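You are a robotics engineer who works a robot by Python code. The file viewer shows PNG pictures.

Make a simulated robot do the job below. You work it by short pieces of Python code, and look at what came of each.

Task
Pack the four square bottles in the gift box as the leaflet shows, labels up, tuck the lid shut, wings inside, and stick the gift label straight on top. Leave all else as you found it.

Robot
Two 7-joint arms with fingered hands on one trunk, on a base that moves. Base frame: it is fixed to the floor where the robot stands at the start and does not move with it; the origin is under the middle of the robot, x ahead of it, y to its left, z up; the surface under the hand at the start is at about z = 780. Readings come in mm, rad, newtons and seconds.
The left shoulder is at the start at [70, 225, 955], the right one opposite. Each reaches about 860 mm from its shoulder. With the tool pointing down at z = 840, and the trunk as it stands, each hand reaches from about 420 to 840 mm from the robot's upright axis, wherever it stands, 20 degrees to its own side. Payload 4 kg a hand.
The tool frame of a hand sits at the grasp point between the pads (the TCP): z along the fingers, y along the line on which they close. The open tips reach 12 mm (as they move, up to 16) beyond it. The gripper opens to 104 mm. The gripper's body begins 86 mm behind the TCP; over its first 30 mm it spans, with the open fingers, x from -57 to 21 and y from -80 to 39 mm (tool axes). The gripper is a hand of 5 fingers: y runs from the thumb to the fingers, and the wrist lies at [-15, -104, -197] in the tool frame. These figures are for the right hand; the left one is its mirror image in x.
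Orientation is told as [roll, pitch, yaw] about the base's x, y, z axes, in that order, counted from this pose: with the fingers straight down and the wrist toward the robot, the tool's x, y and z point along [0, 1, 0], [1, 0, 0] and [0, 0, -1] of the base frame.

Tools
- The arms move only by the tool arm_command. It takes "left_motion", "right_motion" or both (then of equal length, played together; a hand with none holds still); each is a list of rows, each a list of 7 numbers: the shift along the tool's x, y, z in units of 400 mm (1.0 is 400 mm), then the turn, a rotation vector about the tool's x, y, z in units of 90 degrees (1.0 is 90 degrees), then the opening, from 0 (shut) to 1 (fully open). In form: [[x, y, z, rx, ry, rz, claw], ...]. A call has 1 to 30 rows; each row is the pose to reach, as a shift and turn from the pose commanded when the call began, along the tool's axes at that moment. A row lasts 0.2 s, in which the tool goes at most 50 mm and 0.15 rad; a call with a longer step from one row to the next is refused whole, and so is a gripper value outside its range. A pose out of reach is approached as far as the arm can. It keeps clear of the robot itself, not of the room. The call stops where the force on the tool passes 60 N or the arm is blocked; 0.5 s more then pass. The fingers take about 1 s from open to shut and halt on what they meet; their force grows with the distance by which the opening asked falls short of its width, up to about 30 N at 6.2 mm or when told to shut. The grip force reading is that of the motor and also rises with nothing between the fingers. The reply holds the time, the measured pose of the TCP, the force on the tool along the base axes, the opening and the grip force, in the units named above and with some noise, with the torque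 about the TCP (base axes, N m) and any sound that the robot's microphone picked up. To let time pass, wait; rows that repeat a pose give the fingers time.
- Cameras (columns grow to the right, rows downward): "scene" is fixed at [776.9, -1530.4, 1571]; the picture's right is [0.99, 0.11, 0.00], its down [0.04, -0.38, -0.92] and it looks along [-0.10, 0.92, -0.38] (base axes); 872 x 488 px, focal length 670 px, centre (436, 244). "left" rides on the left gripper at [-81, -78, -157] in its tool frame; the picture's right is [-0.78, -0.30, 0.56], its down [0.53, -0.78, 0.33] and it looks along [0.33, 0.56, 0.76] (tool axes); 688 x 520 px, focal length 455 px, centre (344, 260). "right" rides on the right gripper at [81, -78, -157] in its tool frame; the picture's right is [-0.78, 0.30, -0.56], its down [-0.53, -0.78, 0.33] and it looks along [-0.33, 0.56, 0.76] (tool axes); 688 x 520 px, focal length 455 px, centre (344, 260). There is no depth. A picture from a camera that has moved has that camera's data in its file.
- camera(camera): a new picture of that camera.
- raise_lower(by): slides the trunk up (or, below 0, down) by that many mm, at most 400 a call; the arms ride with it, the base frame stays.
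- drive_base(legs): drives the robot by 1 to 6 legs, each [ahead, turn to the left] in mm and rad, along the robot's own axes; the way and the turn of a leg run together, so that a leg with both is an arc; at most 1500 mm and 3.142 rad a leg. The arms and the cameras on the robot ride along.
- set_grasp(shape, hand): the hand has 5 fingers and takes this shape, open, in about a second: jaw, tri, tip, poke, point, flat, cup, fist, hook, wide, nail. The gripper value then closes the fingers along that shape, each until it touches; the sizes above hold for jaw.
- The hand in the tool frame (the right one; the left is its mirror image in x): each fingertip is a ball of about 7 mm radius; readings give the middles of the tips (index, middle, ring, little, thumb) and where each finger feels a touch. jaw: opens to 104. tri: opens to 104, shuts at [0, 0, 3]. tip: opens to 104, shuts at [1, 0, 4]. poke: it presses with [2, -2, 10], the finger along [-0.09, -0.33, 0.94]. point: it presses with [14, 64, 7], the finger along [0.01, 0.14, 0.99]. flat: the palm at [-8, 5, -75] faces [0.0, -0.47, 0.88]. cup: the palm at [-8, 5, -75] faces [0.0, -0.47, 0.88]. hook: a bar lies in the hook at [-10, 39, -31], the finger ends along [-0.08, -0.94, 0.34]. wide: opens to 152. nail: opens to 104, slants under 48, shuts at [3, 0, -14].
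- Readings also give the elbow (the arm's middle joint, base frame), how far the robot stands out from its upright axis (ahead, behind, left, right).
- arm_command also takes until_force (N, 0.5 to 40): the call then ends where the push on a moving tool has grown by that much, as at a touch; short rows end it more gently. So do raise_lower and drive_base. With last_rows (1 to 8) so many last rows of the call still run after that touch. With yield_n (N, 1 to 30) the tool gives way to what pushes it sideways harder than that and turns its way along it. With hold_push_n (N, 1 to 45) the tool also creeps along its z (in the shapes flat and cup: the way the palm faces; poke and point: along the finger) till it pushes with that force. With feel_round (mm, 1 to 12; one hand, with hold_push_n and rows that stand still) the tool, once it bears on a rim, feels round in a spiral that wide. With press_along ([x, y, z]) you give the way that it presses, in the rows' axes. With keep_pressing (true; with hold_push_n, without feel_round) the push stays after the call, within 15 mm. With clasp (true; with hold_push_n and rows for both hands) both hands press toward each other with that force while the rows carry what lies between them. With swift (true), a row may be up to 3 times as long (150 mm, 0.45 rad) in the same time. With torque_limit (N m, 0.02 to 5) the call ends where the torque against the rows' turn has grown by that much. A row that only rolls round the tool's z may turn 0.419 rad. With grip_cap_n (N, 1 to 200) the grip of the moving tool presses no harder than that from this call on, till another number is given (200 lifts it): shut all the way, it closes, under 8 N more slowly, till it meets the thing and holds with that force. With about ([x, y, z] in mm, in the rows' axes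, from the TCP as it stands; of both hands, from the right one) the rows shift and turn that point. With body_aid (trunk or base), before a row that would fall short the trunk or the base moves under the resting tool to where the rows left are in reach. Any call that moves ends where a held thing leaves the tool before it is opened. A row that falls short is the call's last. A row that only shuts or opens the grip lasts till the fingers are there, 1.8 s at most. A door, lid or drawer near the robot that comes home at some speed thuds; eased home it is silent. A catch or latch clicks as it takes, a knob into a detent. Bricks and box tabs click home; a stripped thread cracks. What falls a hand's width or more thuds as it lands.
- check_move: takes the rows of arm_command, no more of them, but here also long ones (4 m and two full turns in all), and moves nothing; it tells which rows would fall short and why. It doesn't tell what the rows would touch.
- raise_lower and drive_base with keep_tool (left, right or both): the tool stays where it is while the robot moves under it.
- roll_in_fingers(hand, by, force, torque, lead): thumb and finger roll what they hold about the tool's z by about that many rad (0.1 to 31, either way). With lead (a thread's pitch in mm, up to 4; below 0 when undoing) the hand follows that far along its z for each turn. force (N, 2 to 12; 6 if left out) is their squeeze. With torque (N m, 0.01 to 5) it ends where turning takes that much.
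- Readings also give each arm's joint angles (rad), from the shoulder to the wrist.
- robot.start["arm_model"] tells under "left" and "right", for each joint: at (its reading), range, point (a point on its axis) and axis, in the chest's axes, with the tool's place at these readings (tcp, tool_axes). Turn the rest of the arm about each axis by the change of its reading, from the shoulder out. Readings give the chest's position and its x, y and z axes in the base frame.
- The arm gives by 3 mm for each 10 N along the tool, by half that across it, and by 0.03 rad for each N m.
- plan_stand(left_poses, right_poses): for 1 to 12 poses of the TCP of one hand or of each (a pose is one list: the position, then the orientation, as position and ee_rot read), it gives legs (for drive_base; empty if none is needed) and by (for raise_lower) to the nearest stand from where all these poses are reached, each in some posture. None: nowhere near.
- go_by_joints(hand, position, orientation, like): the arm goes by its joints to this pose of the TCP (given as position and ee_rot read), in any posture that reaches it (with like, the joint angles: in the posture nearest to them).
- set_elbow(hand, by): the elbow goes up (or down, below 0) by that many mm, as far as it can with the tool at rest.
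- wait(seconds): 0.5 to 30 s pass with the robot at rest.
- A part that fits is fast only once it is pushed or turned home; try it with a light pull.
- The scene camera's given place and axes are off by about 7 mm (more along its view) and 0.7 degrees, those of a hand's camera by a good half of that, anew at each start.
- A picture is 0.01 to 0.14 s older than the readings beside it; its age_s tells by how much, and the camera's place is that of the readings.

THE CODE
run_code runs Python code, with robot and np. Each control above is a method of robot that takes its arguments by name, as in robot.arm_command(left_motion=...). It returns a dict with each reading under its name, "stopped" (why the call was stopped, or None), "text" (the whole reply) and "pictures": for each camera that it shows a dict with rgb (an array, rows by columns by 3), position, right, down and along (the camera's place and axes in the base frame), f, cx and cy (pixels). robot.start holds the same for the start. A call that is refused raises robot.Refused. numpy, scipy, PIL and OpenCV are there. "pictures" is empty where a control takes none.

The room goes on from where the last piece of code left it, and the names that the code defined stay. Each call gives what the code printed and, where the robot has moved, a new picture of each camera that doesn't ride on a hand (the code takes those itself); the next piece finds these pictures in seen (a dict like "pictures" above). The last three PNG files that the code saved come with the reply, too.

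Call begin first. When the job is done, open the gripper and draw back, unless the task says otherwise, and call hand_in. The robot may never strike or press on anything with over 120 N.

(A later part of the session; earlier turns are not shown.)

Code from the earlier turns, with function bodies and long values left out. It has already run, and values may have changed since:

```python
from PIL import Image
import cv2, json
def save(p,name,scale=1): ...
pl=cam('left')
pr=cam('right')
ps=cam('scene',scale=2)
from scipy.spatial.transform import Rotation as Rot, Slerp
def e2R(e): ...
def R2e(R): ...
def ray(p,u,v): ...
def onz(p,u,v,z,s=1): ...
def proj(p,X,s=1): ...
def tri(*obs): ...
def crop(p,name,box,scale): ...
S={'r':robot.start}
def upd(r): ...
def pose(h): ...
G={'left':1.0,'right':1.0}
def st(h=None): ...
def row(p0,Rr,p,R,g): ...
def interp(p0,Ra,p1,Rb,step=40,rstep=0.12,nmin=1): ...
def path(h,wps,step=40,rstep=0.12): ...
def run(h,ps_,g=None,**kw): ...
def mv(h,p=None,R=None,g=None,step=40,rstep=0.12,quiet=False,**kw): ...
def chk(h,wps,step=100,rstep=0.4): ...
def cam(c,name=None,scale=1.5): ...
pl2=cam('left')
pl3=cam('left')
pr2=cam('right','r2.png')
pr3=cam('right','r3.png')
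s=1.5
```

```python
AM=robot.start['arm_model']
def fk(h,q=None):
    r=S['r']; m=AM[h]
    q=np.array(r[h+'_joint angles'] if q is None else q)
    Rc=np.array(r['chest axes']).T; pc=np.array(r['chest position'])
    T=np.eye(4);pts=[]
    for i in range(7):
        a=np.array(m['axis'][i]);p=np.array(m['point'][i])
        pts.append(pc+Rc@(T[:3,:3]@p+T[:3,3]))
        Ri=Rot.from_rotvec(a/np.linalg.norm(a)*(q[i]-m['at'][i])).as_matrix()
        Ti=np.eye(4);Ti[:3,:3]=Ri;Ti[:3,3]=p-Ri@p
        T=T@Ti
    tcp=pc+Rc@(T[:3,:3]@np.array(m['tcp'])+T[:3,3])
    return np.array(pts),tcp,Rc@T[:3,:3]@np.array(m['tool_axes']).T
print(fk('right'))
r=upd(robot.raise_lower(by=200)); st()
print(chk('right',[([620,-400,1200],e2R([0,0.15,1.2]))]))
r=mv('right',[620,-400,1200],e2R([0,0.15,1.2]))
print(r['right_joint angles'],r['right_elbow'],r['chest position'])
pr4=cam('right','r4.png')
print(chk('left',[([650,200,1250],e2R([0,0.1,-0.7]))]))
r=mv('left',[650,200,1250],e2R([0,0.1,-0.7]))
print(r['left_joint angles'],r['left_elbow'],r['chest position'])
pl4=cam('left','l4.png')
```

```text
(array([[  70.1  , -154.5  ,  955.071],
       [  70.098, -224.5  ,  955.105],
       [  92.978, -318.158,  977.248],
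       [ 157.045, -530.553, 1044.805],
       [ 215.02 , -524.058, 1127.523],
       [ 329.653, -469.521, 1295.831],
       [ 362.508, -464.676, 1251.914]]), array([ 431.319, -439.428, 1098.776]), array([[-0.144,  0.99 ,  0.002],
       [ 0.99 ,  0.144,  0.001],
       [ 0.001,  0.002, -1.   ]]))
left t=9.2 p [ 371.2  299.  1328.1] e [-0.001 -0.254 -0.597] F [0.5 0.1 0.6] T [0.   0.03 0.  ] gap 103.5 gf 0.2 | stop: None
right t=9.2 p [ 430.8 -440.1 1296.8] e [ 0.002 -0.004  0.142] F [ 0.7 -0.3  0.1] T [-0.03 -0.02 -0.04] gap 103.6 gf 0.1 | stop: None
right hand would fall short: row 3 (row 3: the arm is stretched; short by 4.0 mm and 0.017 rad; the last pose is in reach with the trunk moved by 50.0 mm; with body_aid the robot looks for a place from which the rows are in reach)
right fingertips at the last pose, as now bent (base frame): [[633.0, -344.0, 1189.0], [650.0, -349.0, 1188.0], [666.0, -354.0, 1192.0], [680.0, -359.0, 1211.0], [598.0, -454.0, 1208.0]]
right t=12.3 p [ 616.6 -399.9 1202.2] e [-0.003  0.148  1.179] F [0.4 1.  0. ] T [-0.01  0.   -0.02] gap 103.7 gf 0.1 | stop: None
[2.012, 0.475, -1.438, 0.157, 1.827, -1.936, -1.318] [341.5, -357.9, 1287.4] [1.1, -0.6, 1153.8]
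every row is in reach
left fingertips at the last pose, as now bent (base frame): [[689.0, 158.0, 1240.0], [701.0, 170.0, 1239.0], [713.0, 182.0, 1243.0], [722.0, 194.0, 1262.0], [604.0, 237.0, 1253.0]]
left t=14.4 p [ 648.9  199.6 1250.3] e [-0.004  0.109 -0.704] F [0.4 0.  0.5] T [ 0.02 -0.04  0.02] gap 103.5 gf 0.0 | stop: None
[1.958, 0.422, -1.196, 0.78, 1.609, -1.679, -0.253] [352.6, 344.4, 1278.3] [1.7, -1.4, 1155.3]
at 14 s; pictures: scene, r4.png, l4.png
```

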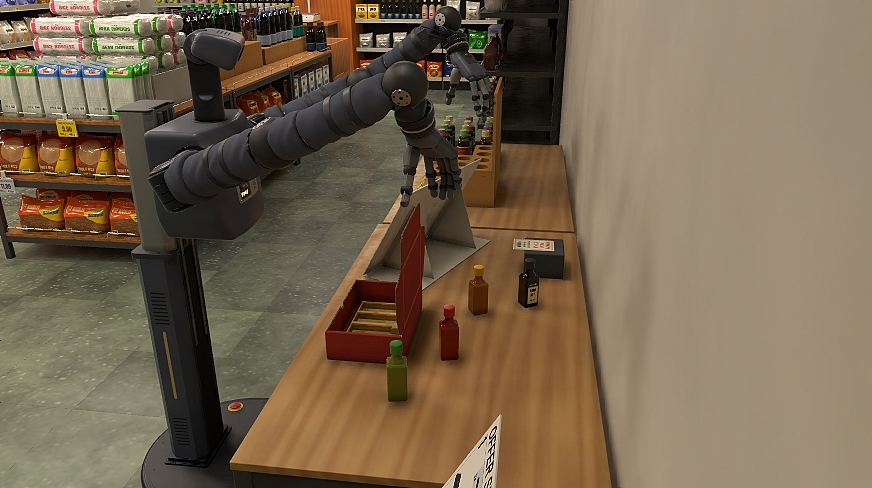

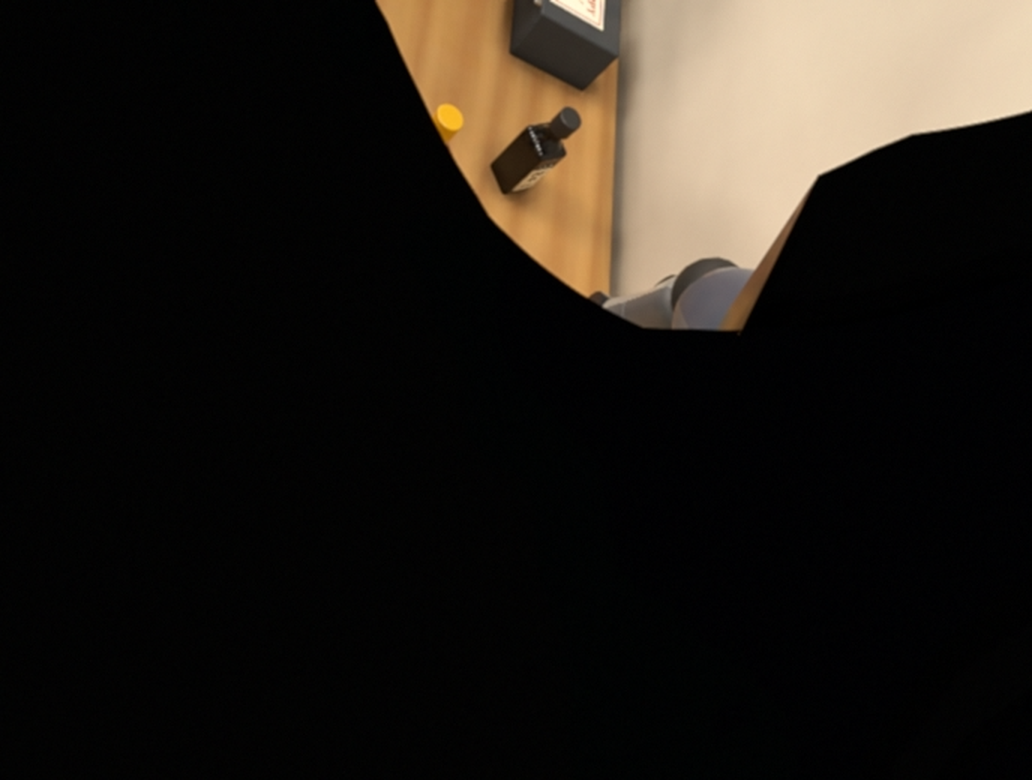

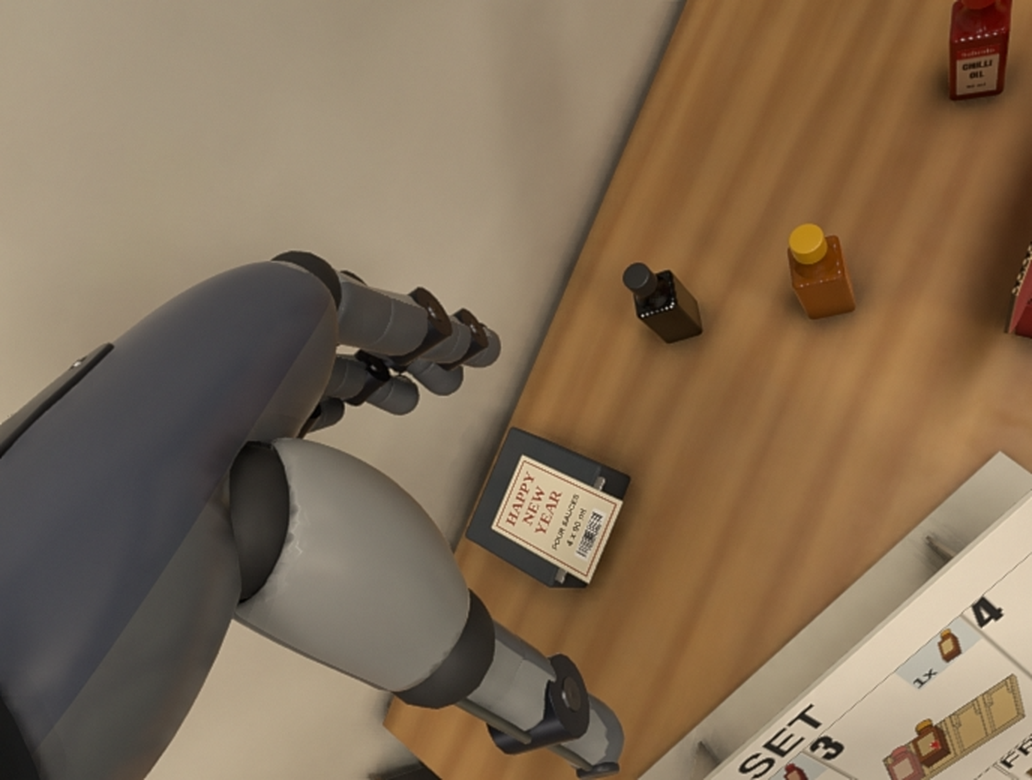

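```python
def grid(p,name,box,scale,step=10,pts=None,lines=None):
    im=np.array(Image.fromarray(np.asarray(p['rgb']).astype(np.uint8)).crop(box).resize((int((box[2]-box[0])*scale),int((box[3]-box[1])*scale)),Image.BICUBIC))
    im=np.ascontiguousarray(im)
    f=lambda uv:(int(round((uv[0]-box[0])*scale)),int(round((uv[1]-box[1])*scale)))
    if step:
        for u in range((box[0]//step+1)*step,box[2],step):
            x=f((u,0))[0];cv2.line(im,(x,0),(x,8),(0,255,255),1);cv2.putText(im,str(u),(x-12,20),0,0.38,(0,255,255),1)
        for v in range((box[1]//step+1)*step,box[3],step):
            y=f((0,v))[1];cv2.line(im,(0,y),(8,y),(0,255,255),1);cv2.putText(im,str(v),(10,y+4),0,0.38,(0,255,255),1)
    for X in (pts or []): cv2.drawMarker(im,f(proj(p,X)),(0,255,0),cv2.MARKER_CROSS,10,1)
    for A,B in (lines or []): cv2.line(im,f(proj(p,A)),f(proj(p,B)),(0,255,255),1,cv2.LINE_AA)
    if name: Image.fromarray(im).save(name)
    return im
def ortho(p,z,xr,yr,res=3,name=None,step=20):
    # top view: up = +x, left = +y
    xs=np.arange(xr[1],xr[0],-1/res);ys=np.arange(yr[1],yr[0],-1/res)
    Y,X=np.meshgrid(ys,xs);D=np.stack([X,Y,np.full_like(X,z)],-1)-p['position']
    w=D@p['along'];u=p['cx']+p['f']*(D@p['right'])/w-0.5;v=p['cy']+p['f']*(D@p['down'])/w-0.5
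    im=cv2.remap(np.asarray(p['rgb']).astype(np.uint8),u.astype(np.float32),v.astype(np.float32),cv2.INTER_CUBIC)
    for x in range(int(np.ceil(xr[0]/step)*step),int(xr[1]),step):
        r_=int(round((xr[1]-x)*res));cv2.line(im,(0,r_),(10,r_),(0,255,255),1);cv2.putText(im,str(x),(12,r_+4),0,0.4,(0,255,255),1)
        for y in range(int(np.ceil(yr[0]/step)*step),int(yr[1]),step):
            cv2.circle(im,(int(round((yr[1]-y)*res)),r_),1,(0,255,255),-1)
    for y in range(int(np.ceil(yr[0]/step)*step),int(yr[1]),step):
        c=int(round((yr[1]-y)*res));cv2.line(im,(c,0),(c,10),(0,255,255),1);cv2.putText(im,str(y),(c-14,22),0,0.4,(0,255,255),1)
    if name: Image.fromarray(im).save(name)
    return im
print('amber cap',tri((pl4,806,241,s),(pr,446,173,s),(pr4,450,117,s)))
print('black cap',tri((pl4,637,276,s),(pr,445,25,s),(pr4,571,118,s)))
ortho(pl4,780,(620,920),(-330,100),2.5,'c1.png')
ortho(pr2,805,(380,590),(-320,-20),3.5,'c2.png')
ortho(pr3,780,(500,680),(-500,-340),5,'c3.png')
```

```text
amber cap (array([705.785, -35.422, 905.28 ]), [0.9, 0.3, 0.8])
black cap (array([830.145,  18.243, 905.074]), [1.1, 1.4, 0.6])
at 14 s; pictures: c1.png, c2.png, c3.png
```

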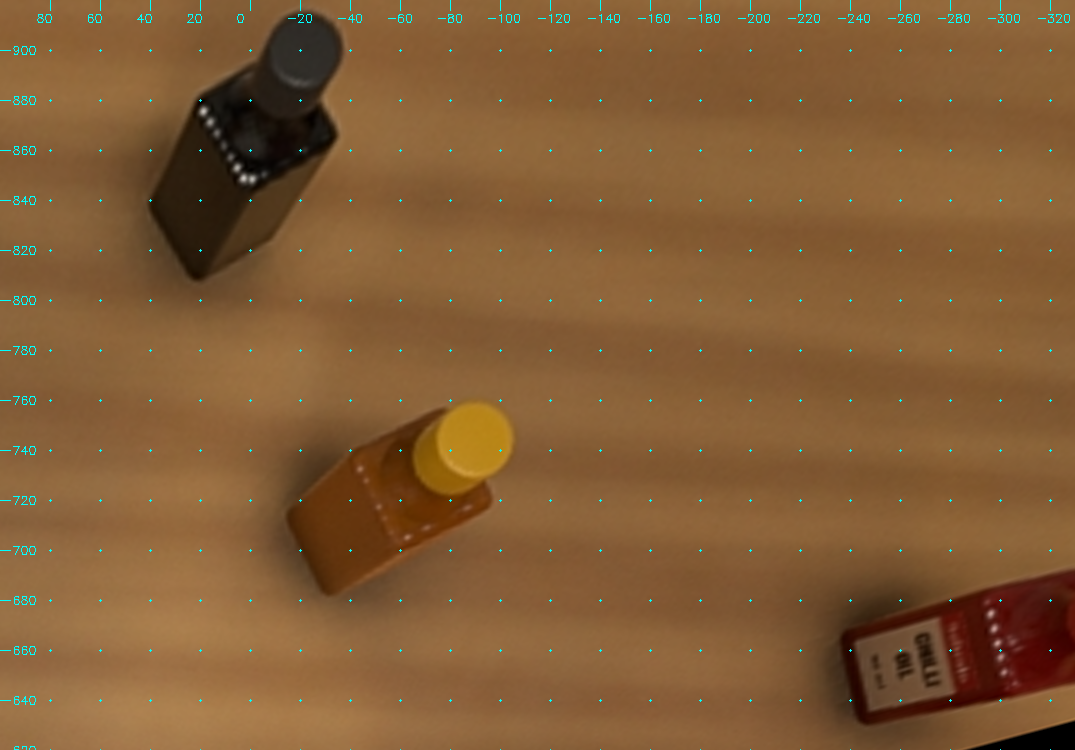

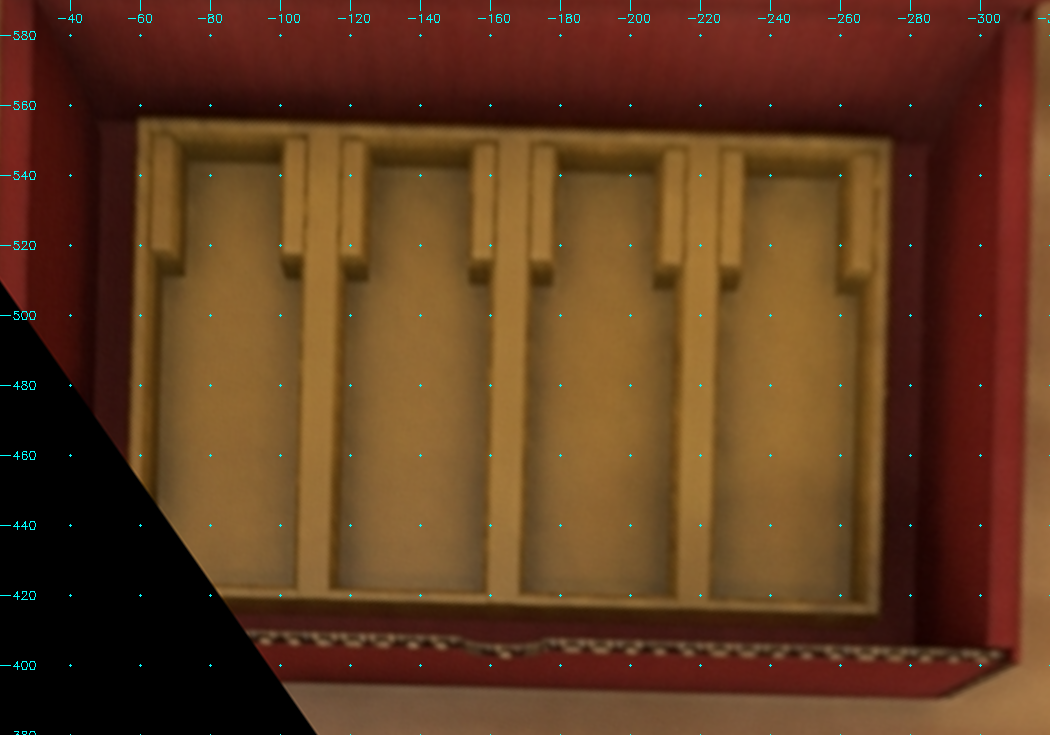

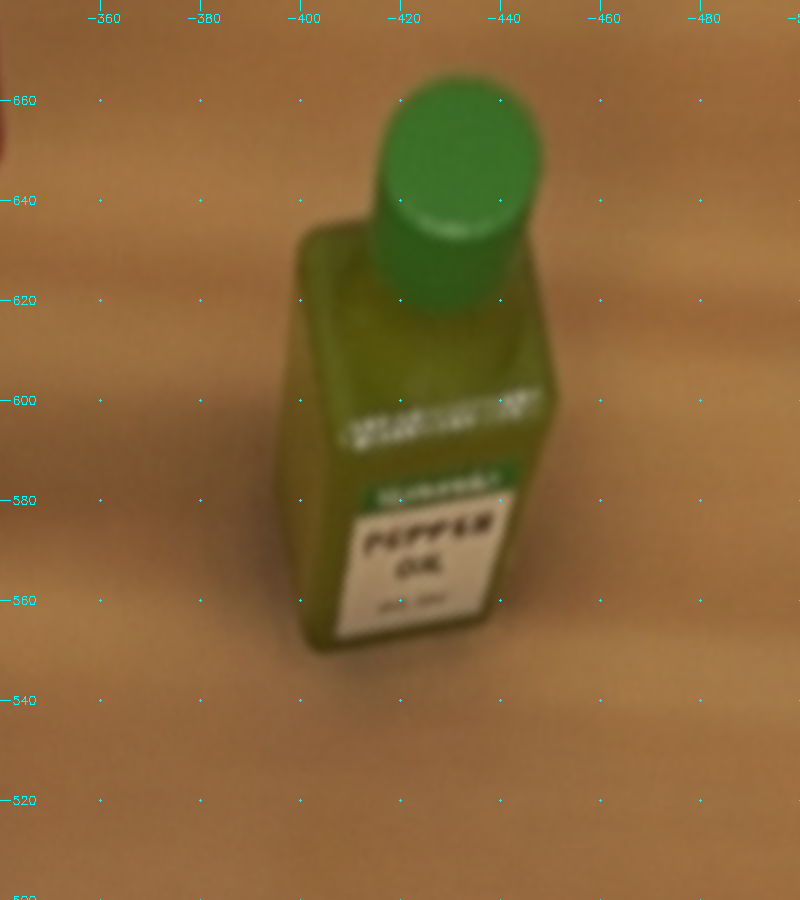

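```python
print(chk('right',[([430,-200,1230],e2R([0,0,0]))]))
r=mv('right',[430,-200,1230],e2R([0,0,0]))
RL=e2R([-1.5,0,-0.45])
print(chk('left',[([450,200,1300],e2R([0,0,-0.5])),([470,30,1230],RL)]))
```

```text
every row is in reach
right fingertips at the last pose, as now bent (base frame): [[484.0, -194.0, 1229.0], [486.0, -211.0, 1228.0], [486.0, -228.0, 1232.0], [484.0, -243.0, 1251.0], [367.0, -200.0, 1230.0]]
right t=17.4 p [ 428.1 -200.4 1231.6] e [0.001 0.004 0.002] F [-0.1 -0.1  1.2] T [0.   0.02 0.  ] gap 103.7 gf 0.0 | stop: None
every row is in reach
left fingertips at the last pose, as now bent (base frame): [[522.0, 1.0, 1236.0], [523.0, 1.0, 1219.0], [527.0, 5.0, 1202.0], [533.0, 25.0, 1189.0], [418.0, 54.0, 1230.0]]
at 17 s; pictures: scene
```

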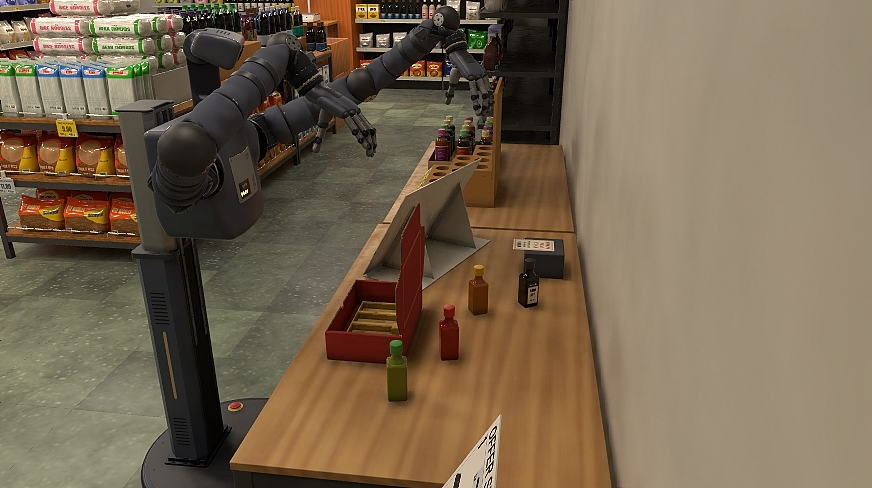

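```python
r=run('left',path('left',[([450,200,1300],e2R([0,0,-0.5])),([400,-30,1210],e2R([-1.6,0,-0.55]))]));st()
def grip(h,g,n=2,**kw):
    G[h]=g
    r=upd(robot.arm_command(**{h+'_motion':[[0,0,0,0,0,0,float(g)]]*n},**kw)); return r
def shape(h,sh):
    r=upd(robot.set_grasp(shape=sh,hand=h));G[h]=1.0;return r
def plane_view(p,O,ex,ey,xr,yr,res=3,step=20,name=None):
    # picture right = ex, picture down = ey
    a=np.arange(xr[0],xr[1],1/res);b=np.arange(yr[0],yr[1],1/res)
    A,B=np.meshgrid(a,b);D=np.array(O)+A[...,None]*np.array(ex)+B[...,None]*np.array(ey)-p['position']
    w=D@p['along'];u=p['cx']+p['f']*(D@p['right'])/w-0.5;v=p['cy']+p['f']*(D@p['down'])/w-0.5
    im=cv2.remap(np.asarray(p['rgb']).astype(np.uint8),u.astype(np.float32),v.astype(np.float32),cv2.INTER_CUBIC)
    for x in range(int(np.ceil(xr[0]/step)*step),int(xr[1]),step):
        c=int(round((x-xr[0])*res));cv2.putText(im,str(x),(c-10,12),0,0.38,(0,255,255),1)
        for y in range(int(np.ceil(yr[0]/step)*step),int(yr[1]),step):
            cv2.circle(im,(c,int(round((y-yr[0])*res))),1,(0,255,255),-1)
    for y in range(int(np.ceil(yr[0]/step)*step),int(yr[1]),step):
        cv2.putText(im,str(y),(2,int(round((y-yr[0])*res))+4),0,0.38,(0,255,255),1)
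    if name: Image.fromarray(im).save(name)
    return im
ims=[]
for sh in ['jaw','tri','tip']:
    shape('right',sh);r=grip('right',38/104);print(sh,r['right_finger_gap'],r['right_fingertips'])
    p=cam('left','l_'+sh+'.png' if sh=='tri' else '-');P,R=pose('right')
    ims.append(plane_view(p,P,-R[:,1],R[:,2],(-70,110),(-150,30),2.8))
Image.fromarray(np.hstack(ims)).save('c1.png')
```

```text
left t=21.9 p [ 400.5  -29.6 1210.7] e [-1.598  0.    -0.551] F [ 0.2  0.2 -0.7] T [-0.01  0.02  0.01] gap 103.5 gf 0.1 | stop: None
right t=21.9 p [ 426.4 -200.6 1232.3] e [0.001 0.004 0.004] F [-0.4 -0.1  0.3] T [ 0.03 -0.03  0.01] gap 103.7 gf 0.0 | stop: None
jaw 37.5 [[6.5, 24.3, 4.9], [-11.0, 25.8, 2.3], [-26.5, 26.2, 0.1], [-42.9, 29.1, -12.3], [0.6, -25.2, 2.8]]
tri 36.9 [[8.0, 25.8, 4.2], [-8.9, 25.2, 3.2], [-25.7, -6.8, -55.1], [-37.7, -7.7, -62.1], [-0.2, -26.9, 2.7]]
tip 36.1 [[0.1, 26.1, 4.1], [-9.1, -4.5, -46.4], [-25.7, -6.8, -55.1], [-36.6, -8.2, -61.7], [0.4, -27.6, 2.6]]
at 30 s; pictures: scene, l_tri.png, c1.png
```

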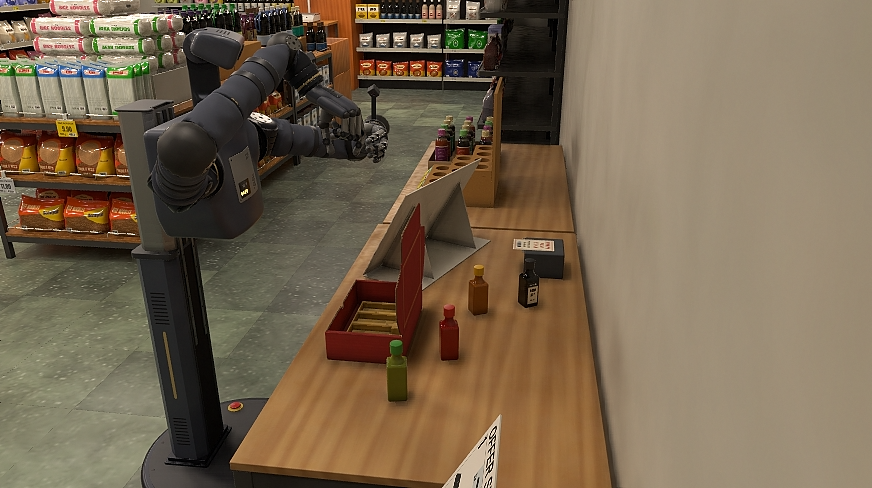

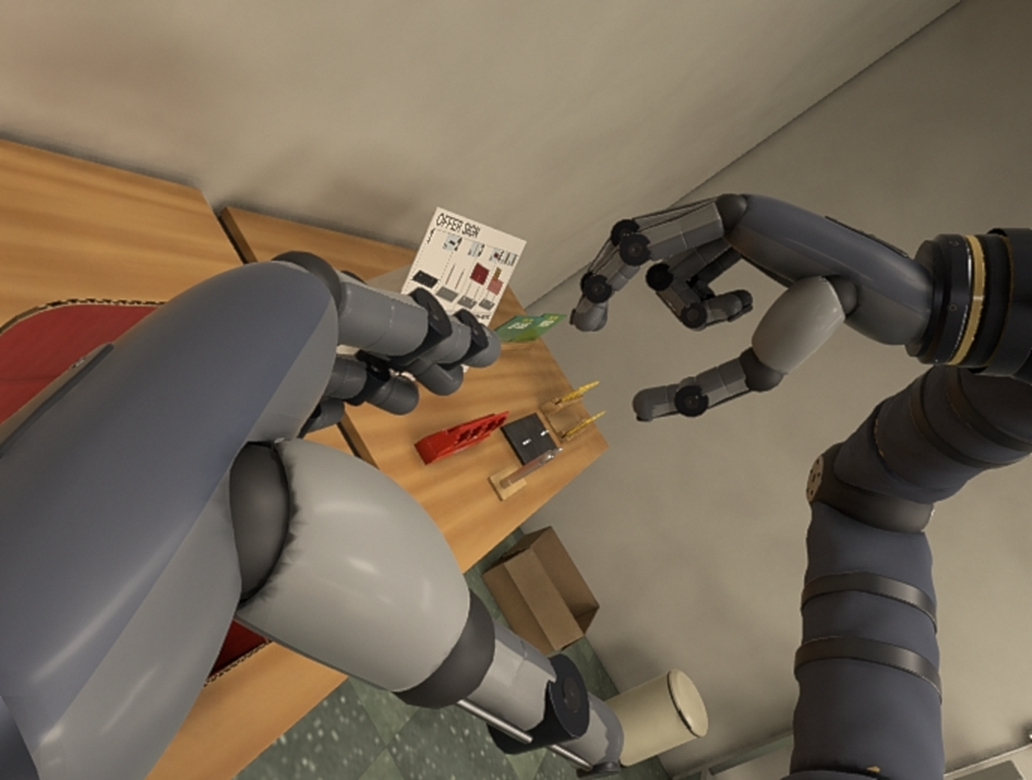

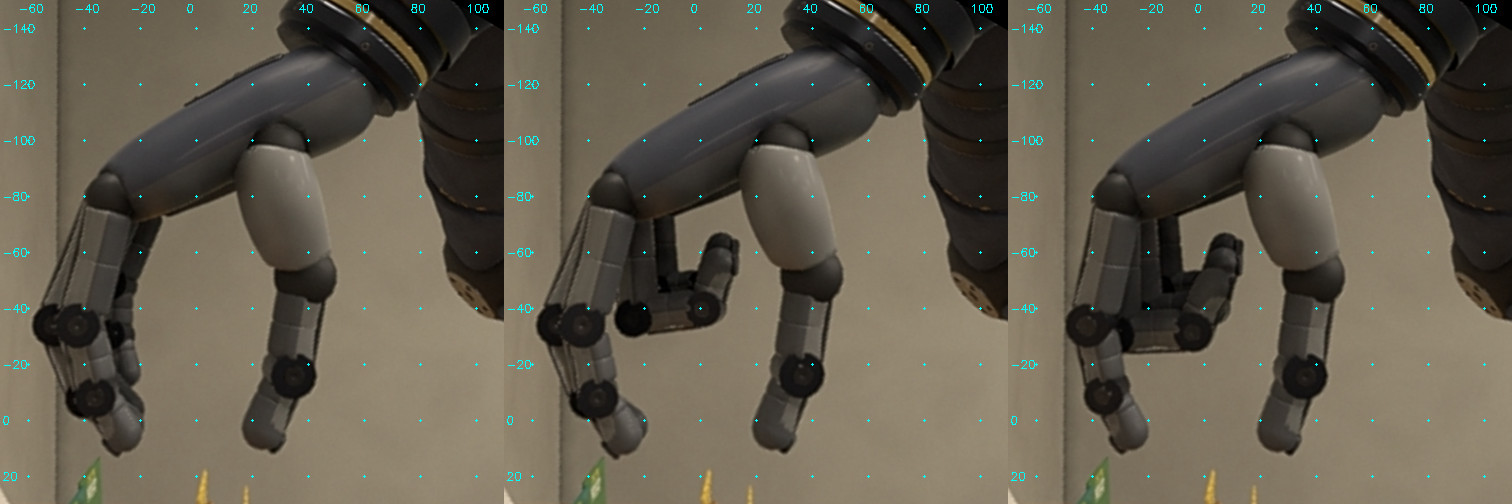

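```python
shape('right','tri')
r=mv('right',[400,-330,1230],e2R([0,0,0]))
def shot(h,name='-',n=3):
    # average the pose of a few readings, and the pictures
    ps_=[];P=[];Q=[]
    for i in range(n):
        r=robot.camera(camera=h);ps_.append(r['pictures'][h])
    p=dict(ps_[-1])
    p['rgb']=np.mean([np.asarray(q['rgb'],float) for q in ps_],0).round().astype(np.uint8)
    for k in ['position','right','down','along']: p[k]=np.mean([q[k] for q in ps_],0)
    M=np.array([p['right'],p['down'],p['along']]).T;U,_,Vt=np.linalg.svd(M);M=U@Vt
    p['right'],p['down'],p['along']=M[:,0],M[:,1],M[:,2]
    p['raw']=(p['position'].copy(),M.copy());p['hand']=h
    p['spread']=np.std([q['position'] for q in ps_],0)
    if name!='-': save(p,name,1.5)
    return p
r=robot.camera(camera='left');print(r.keys());print(r['text'])
CL=[]
for P,e in [([420,200,1250],[-0.6,0,-0.3]),([430,250,1180],[0,0,0]),([370,330,1130],[0,-0.3,-0.2]),([380,400,1130],[-0.4,-0.2,-0.7]),([420,420,1150],[-0.1,0.1,-1.2]),([350,250,1100],[0.2,-0.4,0.1]),([420,180,1150],[0.3,0,0.6]),([520,330,1220],[0,0.4,-0.2])]:
    t=chk('left',[(P,e2R(e))]).split('\n')[0]
    if 'every row' not in t: print(P,e,t);continue
    mv('left',P,e2R(e));upd(robot.wait(seconds=0.5));CL.append(shot('left'));print(CL[-1]['spread'])
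def sheet(L,name,cols=4,sc=0.55):
    ims=[cv2.resize(np.asarray(p['rgb']),None,fx=sc,fy=sc,interpolation=cv2.INTER_AREA) for p in L]
    while len(ims)%cols: ims.append(ims[0]*0)
    Image.fromarray(np.vstack([np.hstack(ims[i:i+cols]) for i in range(0,len(ims),cols)])).save(name)
sheet(CL,'c1.png')
```

```text
right t=32.6 p [ 401.3 -330.  1230. ] e [0.001 0.004 0.004] F [-0.3 -0.5  0.1] T [ 0.   -0.02 -0.01] gap 97.7 gf 0.1 | stop: None
dict_keys(['stopped', 'text', 'taken', 'pictures'])
taken
left t=35.3 p [ 420.2  197.4 1249.4] e [-0.599  0.002 -0.303] F [ 0.6 -0.3  0.6] T [-0.02 -0.03 -0.01] gap 103.5 gf 0.0 | stop: None
[0.047 0.    0.   ]
left t=39.0 p [ 428.1  251.2 1181.2] e [-0.003 -0.002  0.007] F [ 0.1 -1.  -0.7] T [-0.01 -0.01  0.  ] gap 103.5 gf 0.0 | stop: None
[0.047 0.    0.   ]
left t=41.7 p [ 370.4  331.8 1129.4] e [-0.001 -0.304 -0.206] F [-1.  -0.8 -0.2] T [ 0.   -0.02  0.02] gap 103.5 gf 0.0 | stop: None
[0.047 0.047 0.   ]
left t=44.4 p [ 380.8  399.6 1128.9] e [-0.41  -0.203 -0.7  ] F [-0.1  0.9 -0.1] T [ 0.01 -0.01  0.  ] gap 103.5 gf 0.1 | stop: None
[0.082 0.047 0.047]
left t=47.3 p [ 421.5  418.7 1149.8] e [-0.096  0.105 -1.2  ] F [ 0.   0.5 -0.3] T [-0.02  0.02 -0.02] gap 103.5 gf 0.1 | stop: None
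[0.    0.    0.047]
[350, 250, 1100] [0.2, -0.4, 0.1] left hand would fall short: row 3, 4 (row 3: joint 4 at its end (1 is at the shoulder); short by 15.0 mm and 0.122 rad; the last pose is in reach with the trunk moved by -150.0 mm; with body_aid the robot looks for a place from which the rows are in reach)
left t=51.7 p [ 419.1  180.7 1147.9] e [0.303 0.002 0.599] F [ 0.   0.5 -0.6] T [-0.02  0.    0.  ] gap 103.5 gf 0.0 | stop: None
[0.    0.082 0.   ]
left t=54.4 p [ 518.9  329.7 1220.9] e [-0.005  0.391 -0.204] F [0.3 0.2 1.2] T [ 0.03 -0.02 -0.03] gap 103.5 gf 0.0 | stop: None
[0.   0.   0.17]
at 55 s; pictures: scene, c1.png
```

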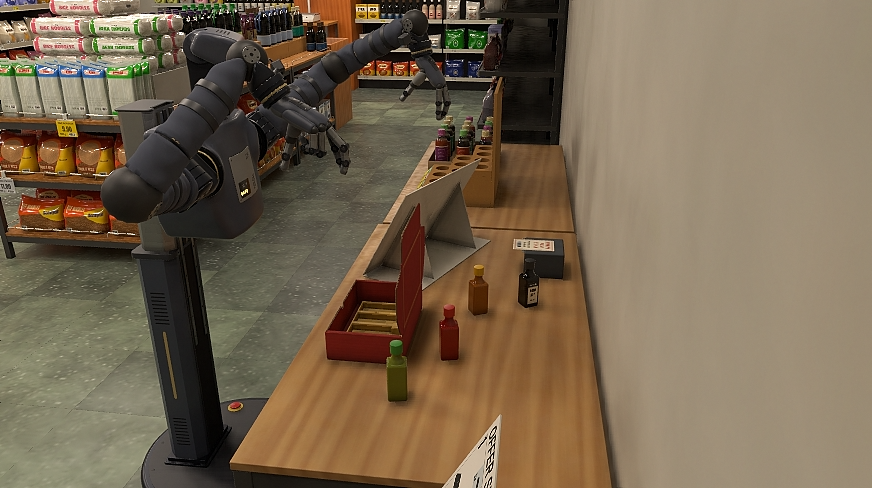

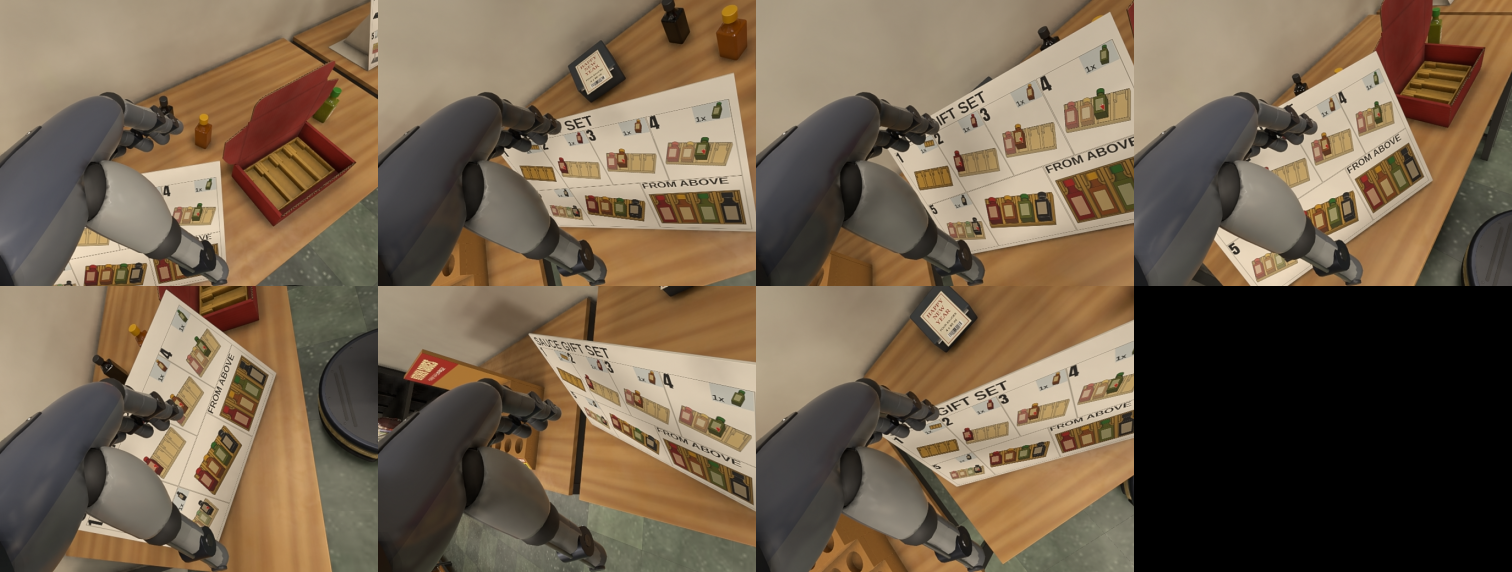

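```python
mv('left',[380,480,1250],e2R([0,0,0.2]))
CR=[]
for P,e in [([420,-60,1230],[0.5,0,0.4]),([400,60,1180],[0.3,-0.1,0.7]),([400,150,1170],[0.0,-0.2,0.7]),([430,180,1200],[0.1,0.0,0.1]),([450,150,1200],[0.5,-0.1,-0.2]),([380,60,1130],[0.6,-0.4,0.3]),([480,60,1200],[0.3,0.3,1.1]),([400,-50,1150],[0.3,-0.3,1.0])]:
    t=chk('right',[(P,e2R(e))]).split('\n')[0]
    if 'every row' not in t: print(P,e,t);continue
    mv('right',P,e2R(e));upd(robot.wait(seconds=0.5));CR.append(shot('right'))
sheet(CR,'c1.png')
```

```text
left t=58.7 p [ 380.9  479.9 1250.4] e [0.003 0.005 0.203] F [-0.2 -0.2  0.3] T [-0.01  0.02  0.02] gap 103.5 gf 0.0 | stop: None
right t=61.3 p [ 415.9  -57.4 1227.3] e [ 0.496 -0.001  0.406] F [ 0.3  0.8 -0.8] T [0.   0.01 0.01] gap 97.7 gf 0.1 | stop: None
right t=64.9 p [ 398.1   60.9 1182.1] e [ 0.305 -0.096  0.701] F [0.5 0.3 0.5] T [-0.02  0.02  0.02] gap 97.7 gf 0.0 | stop: None
right t=67.4 p [ 401.   145.4 1169.8] e [-0.004 -0.207  0.697] F [-1.4  0.6 -0.5] T [-0.01  0.02 -0.03] gap 97.7 gf 0.0 | stop: None
right t=69.7 p [ 432.4  182.9 1200.7] e [0.098 0.001 0.101] F [-0.8  0.   0.8] T [-0.02  0.02 -0.03] gap 97.7 gf 0.0 | stop: None
right t=71.8 p [ 448.9  150.9 1198.8] e [ 0.501 -0.097 -0.195] F [0.5 0.4 0.4] T [ 0.02 -0.02 -0.01] gap 97.7 gf 0.2 | stop: None
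right t=75.2 p [ 379.9   59.  1131. ] e [ 0.598 -0.4    0.293] F [0.1 0.8 0.2] T [-0.01  0.01  0.01] gap 97.7 gf 0.0 | stop: None
right t=80.7 p [ 481.6   61.9 1198.8] e [0.303 0.302 1.099] F [-0.2 -0.2  0.4] T [ 0.06  0.02 -0.01] gap 97.7 gf 0.1 | stop: None
right t=85.7 p [ 399.3  -51.5 1148.9] e [ 0.302 -0.299  1.   ] F [0.  0.1 0.2] T [-0.01  0.    0.01] gap 97.7 gf 0.0 | stop: None
at 86 s; pictures: scene, c1.png
```

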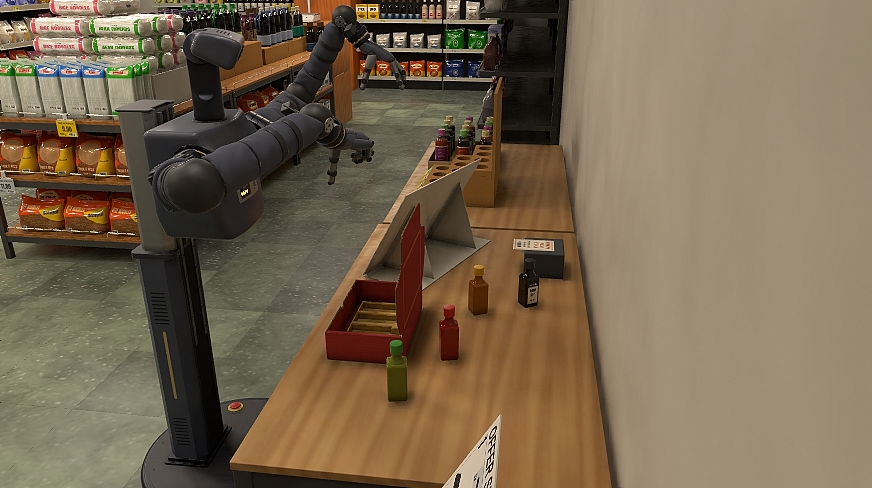

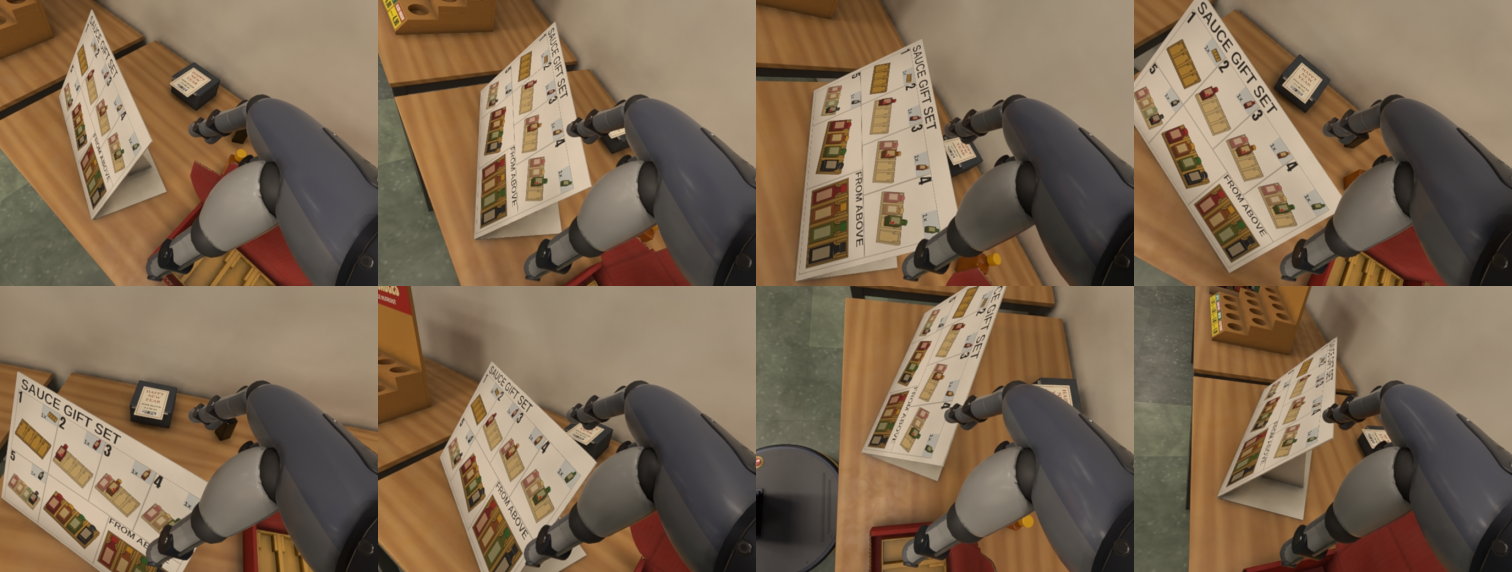

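```python
k=0.55
TL=tri((pl2,444,265,s),(CR[1],555-378,23,k),(CR[2],922-756,40,k))[0]
TR=tri((pl3,689,139,s),(CR[1],590-378,190,k),(CL[1],735-378,73,k))[0]
BR=tri((pl3,999,520,s),(CR[1],475-378,238,k),(CR[2],797-756,279,k))[0]
BL=tri((pl2,600,581,s),(CR[1],482-378,88,k))[0]
print(TL,TR,BR,BL)
ex=(TR-TL);W=np.linalg.norm(ex);ex/=W;ey=BR-TR;ey-=ex*(ey@ex);H=np.linalg.norm(ey);ey/=H;print(W,H)
views=CL+CR
res=2.0
def rect(p):
    A,B=np.meshgrid(np.arange(0,W,1/res),np.arange(0,H,1/res));D=TL+A[...,None]*ex+B[...,None]*ey-p['position']
    w=D@p['along'];u=p['cx']+p['f']*(D@p['right'])/w-0.5;v=p['cy']+p['f']*(D@p['down'])/w-0.5
    g=cv2.cvtColor(p['rgb'],cv2.COLOR_RGB2GRAY)
    return cv2.GaussianBlur(cv2.remap(g,u.astype(np.float32),v.astype(np.float32),cv2.INTER_CUBIC),(0,0),1.2)
RS=[rect(p) for p in views]
refs=[2,len(CL)+2]
obs=[];pts=[]
for ri in refs:
    ref=RS[ri]
    cs=cv2.goodFeaturesToTrack(ref,120,0.03,25,blockSize=15)
    for c in cs[:,0].astype(int):
        x,y=c;hw=22;sr=26
        if x<hw+sr or y<hw+sr or x>=ref.shape[1]-hw-sr-1 or y>=ref.shape[0]-hw-sr-1: continue
        T=ref[y-hw:y+hw+1,x-hw:x+hw+1]
        if T.min()<5: continue
        o=[]
        for j,I in enumerate(RS):
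            M=cv2.matchTemplate(I[y-hw-sr:y+hw+sr+1,x-hw-sr:x+hw+sr+1],T,cv2.TM_CCOEFF_NORMED)
            _,mx,_,(a,b)=cv2.minMaxLoc(M)
            if mx<0.9 or a in(0,2*sr) or b in (0,2*sr): continue
            da=0.5*(M[b,a-1]-M[b,a+1])/(M[b,a-1]-2*M[b,a]+M[b,a+1]);db=0.5*(M[b-1,a]-M[b+1,a])/(M[b-1,a]-2*M[b,a]+M[b+1,a])
            X=TL+ex*(x+a-sr+da)/res+ey*(y+b-sr+db)/res
            o.append((j,proj(views[j],X)))
        if len(o)>=5:
            for j,uv in o: obs.append((len(pts),j,*uv))
            pts.append(TL+ex*x/res+ey*y/res)
obs=np.array(obs);pts=np.array(pts);print(len(pts),len(obs),np.bincount(obs[:,1].astype(int)))
from scipy.optimize import least_squares
ii=obs[:,0].astype(int);jj=obs[:,1].astype(int)
P0=np.array([p['raw'][0] for p in views]);M0=np.array([p['raw'][1] for p in views]);hh=np.array([0]*len(CL)+[1]*len(CR))
def resid(x,ret=False):
    c=x[:12].reshape(2,6);X=x[16:].reshape(-1,3);fk_=x[12:16].reshape(2,2)
    dR=Rot.from_rotvec(c[:,3:]/300).as_matrix()
    P=P0+np.einsum('nij,nj->ni',M0,c[hh,:3]);M=M0@dR[hh]
    d=np.einsum('nji,nj->ni',M[jj],X[ii]-P[jj]);xy=d[:,:2]/d[:,2:]
    r2=(xy**2).sum(1,keepdims=True)
    uv=np.array([344,260])+(455+fk_[hh[jj],:1])*xy*(1+fk_[hh[jj],1:]/100*r2)
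    e=uv-obs[:,2:]
    if ret: return e
    return np.r_[e.ravel(),x[:12]/20,x[12:16]*WK]
from scipy.sparse import lil_matrix
Sp=lil_matrix((2*len(obs)+16,16+3*len(pts)),dtype=int);Sp[:,:16]=1
for n,i in enumerate(ii): Sp[2*n:2*n+2,16+3*i:19+3*i]=1
for WK in (0.05,100):
    sol=least_squares(resid,np.r_[np.zeros(16),pts.ravel()],jac_sparsity=Sp,loss='soft_l1',f_scale=0.4,x_scale='jac',max_nfev=100)
    e=resid(sol.x,True);print(WK,sol.x[:16],'rms',np.sqrt((e**2).mean()),'med',np.median(np.abs(e)))
    print([round(float(np.sqrt((e[jj==j]**2).mean())),2) for j in range(len(views))])
```

```text
[ 679.023  453.562 1047.992] [ 509.73    75.572 1046.23 ] [377.162 142.164 790.147] [544.575 515.144 802.558]
414.1738660996745 295.9013245538897
182 2350 [ 58 170 173 120 133 181 175 158 176 181 182 157 176 171 139]
0.05 [ 2.014  0.782 -5.065  0.061 -1.125 -1.27  -0.312 -1.02  -4.936 -1.343  0.878 -0.595  3.524  0.21  -3.351  1.388] rms 0.7683862802237768 med 0.28901568788981535
[0.78, 1.88, 0.55, 0.37, 0.15, 0.38, 0.14, 1.0, 1.0, 0.19, 0.35, 0.64, 0.43, 0.6, 0.96]
100 [ 2.63   0.53  -1.649 -0.05  -1.567 -1.166 -0.078 -0.342 -6.614 -0.793  0.611 -0.771  0.     0.    -0.     0.002] rms 0.785722357121197 med 0.3025600386324072
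[0.88, 1.89, 0.57, 0.42, 0.17, 0.38, 0.13, 1.04, 1.0, 0.2, 0.27, 0.62, 0.51, 0.72, 0.95]
at 86 s; pictures: none, as the robot has not moved
```

```python
NV=len(views)
def resid2(x,ret=False):
    c=x[:12].reshape(2,6);pv=x[12:12+6*NV].reshape(NV,6);X=x[12+6*NV:].reshape(-1,3)
    cc=c[hh]+pv
    P=P0+np.einsum('nij,nj->ni',M0,cc[:,:3]);M=M0@Rot.from_rotvec(cc[:,3:]/300).as_matrix()
    d=np.einsum('nji,nj->ni',M[jj],X[ii]-P[jj]);xy=d[:,:2]/d[:,2:]
    e=np.array([344,260])+455*xy-obs[:,2:]
    if ret: return e
    return np.r_[e.ravel()/0.3*wt,x[:12]/np.array([3,3,3,1.5,1.5,1.5]*2),pv.ravel()/0.5]
wt=np.ones(2*len(obs))
x=np.r_[np.zeros(12+6*NV),pts.ravel()]
for it in range(6):
    r0=resid2(x);J=np.zeros((len(r0),len(x)))
    for k_ in range(len(x)):
        d=x.copy();d[k_]+=1e-3;J[:,k_]=(resid2(d)-r0)/1e-3
    Hh=J.T@J;x=x-np.linalg.solve(Hh+1e-6*np.eye(len(x)),J.T@r0)
    e=resid2(x,True);wt=np.repeat(1/np.sqrt(1+(e**2).sum(1)/0.3**2),2)
print(x[:12].reshape(2,6));print('sd',np.sqrt(np.diag(np.linalg.inv(Hh)))[:12]);print(x[12:12+6*NV].reshape(NV,6))
print([round(float(np.median(np.abs(e[jj==j]))),2) for j in range(NV)])
```

```text
[[ 3.074  0.327  0.529 -0.515 -1.939 -1.316]
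 [-0.363  0.673 -5.08  -0.213  0.385 -0.447]]
sd [0.449 0.423 0.661 0.307 0.306 0.299 0.431 0.445 0.752 0.298 0.299 0.31 ]
[[ 0.445 -0.034 -0.244 -0.063  0.119  0.052]
 [-1.291  0.438  0.875 -0.286 -0.476 -0.008]
 [-0.005  0.063 -0.426  0.306  0.176  0.456]
 [ 0.126  0.076  0.826 -0.045 -0.422 -0.398]
 [ 0.121  0.092  0.058  0.011  0.179 -0.364]
 [ 0.644 -0.651 -0.709 -0.056 -0.024  0.067]
 [ 0.045  0.026 -0.366  0.076  0.233  0.05 ]
 [-0.176  0.436 -0.122 -0.563  0.031 -0.447]
 [-0.038  0.945  0.18  -0.223  0.262  0.136]
 [ 0.167  0.219  0.843  0.283 -0.229  0.465]
 [-0.424 -0.034  0.155 -0.053 -0.055 -0.209]
 [ 0.844 -0.243 -1.134  0.147 -0.122 -0.004]
 [-0.589 -0.152 -0.106 -0.132 -0.091 -0.012]
 [ 0.798 -0.345  0.04   0.363  0.442 -0.028]
 [-0.592 -0.807  0.003  0.154 -0.196  0.049]]
[0.05, 0.04, 0.06, 0.05, 0.04, 0.04, 0.04, 0.07, 0.05, 0.03, 0.03, 0.04, 0.04, 0.05, 0.1]
at 86 s; pictures: none, as the robot has not moved
```

```python
CAL={'left':x[:6].copy(),'right':x[6:12].copy()}
def fix(p,h):
    if 'raw' not in p:
        M=np.array([p['right'],p['down'],p['along']]).T;U,_,Vt=np.linalg.svd(M);p['raw']=(np.array(p['position'],float),U@Vt)
    P,M=p['raw'];c=CAL[h]
    p['position']=P+M@c[:3];M=M@Rot.from_rotvec(c[3:]/300).as_matrix()
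    p['right'],p['down'],p['along']=M[:,0],M[:,1],M[:,2];return p
for p in CL+[pl,pl2,pl3,pl4]: fix(p,'left')
for p in CR+[pr,pr2,pr3,pr4]: fix(p,'right')
_shot=shot
def shot(h,name='-',n=3): return fix(_shot(h,name,n),h)
mv('right',[400,-100,1180],e2R([0,0,0.3]))
B=[]
for P,e in [([430,-200,1100],[0,0.3,0.3]),([440,-300,1020],[0.3,0.2,0.2]),([400,-170,1000],[0,0.1,0.4])]:
    t=chk('right',[(P,e2R(e))]).split('\n')[0]
    if 'every row' not in t: print(P,e,t);continue
    mv('right',P,e2R(e));upd(robot.wait(seconds=0.5));B.append(shot('right','b%d.png'%len(B)))
```

```text
right t=90.8 p [ 400.2  -99.1 1181.9] e [-0.001 -0.004  0.298] F [ 0.2 -0.3 -0.1] T [ 0.04 -0.01  0.  ] gap 97.7 gf 0.0 | stop: None
right t=92.2 p [ 430.2 -200.4 1098.8] e [-0.002  0.297  0.303] F [-0.2 -0.2  0.8] T [0. 0. 0.] gap 97.7 gf 0.1 | stop: None
right t=96.7 p [ 443.  -301.  1023.2] e [0.295 0.198 0.198] F [-0.3 -0.2 -0.3] T [-0.02  0.    0.02] gap 97.7 gf 0.1 | stop: None
right t=101.3 p [ 397.2 -170.9  997.7] e [0.004 0.102 0.398] F [-0.9 -0.1  0.7] T [0.04 0.02 0.01] gap 97.7 gf 0.2 | stop: None
at 102 s; pictures: scene, b0.png, b1.png, b2.png
```

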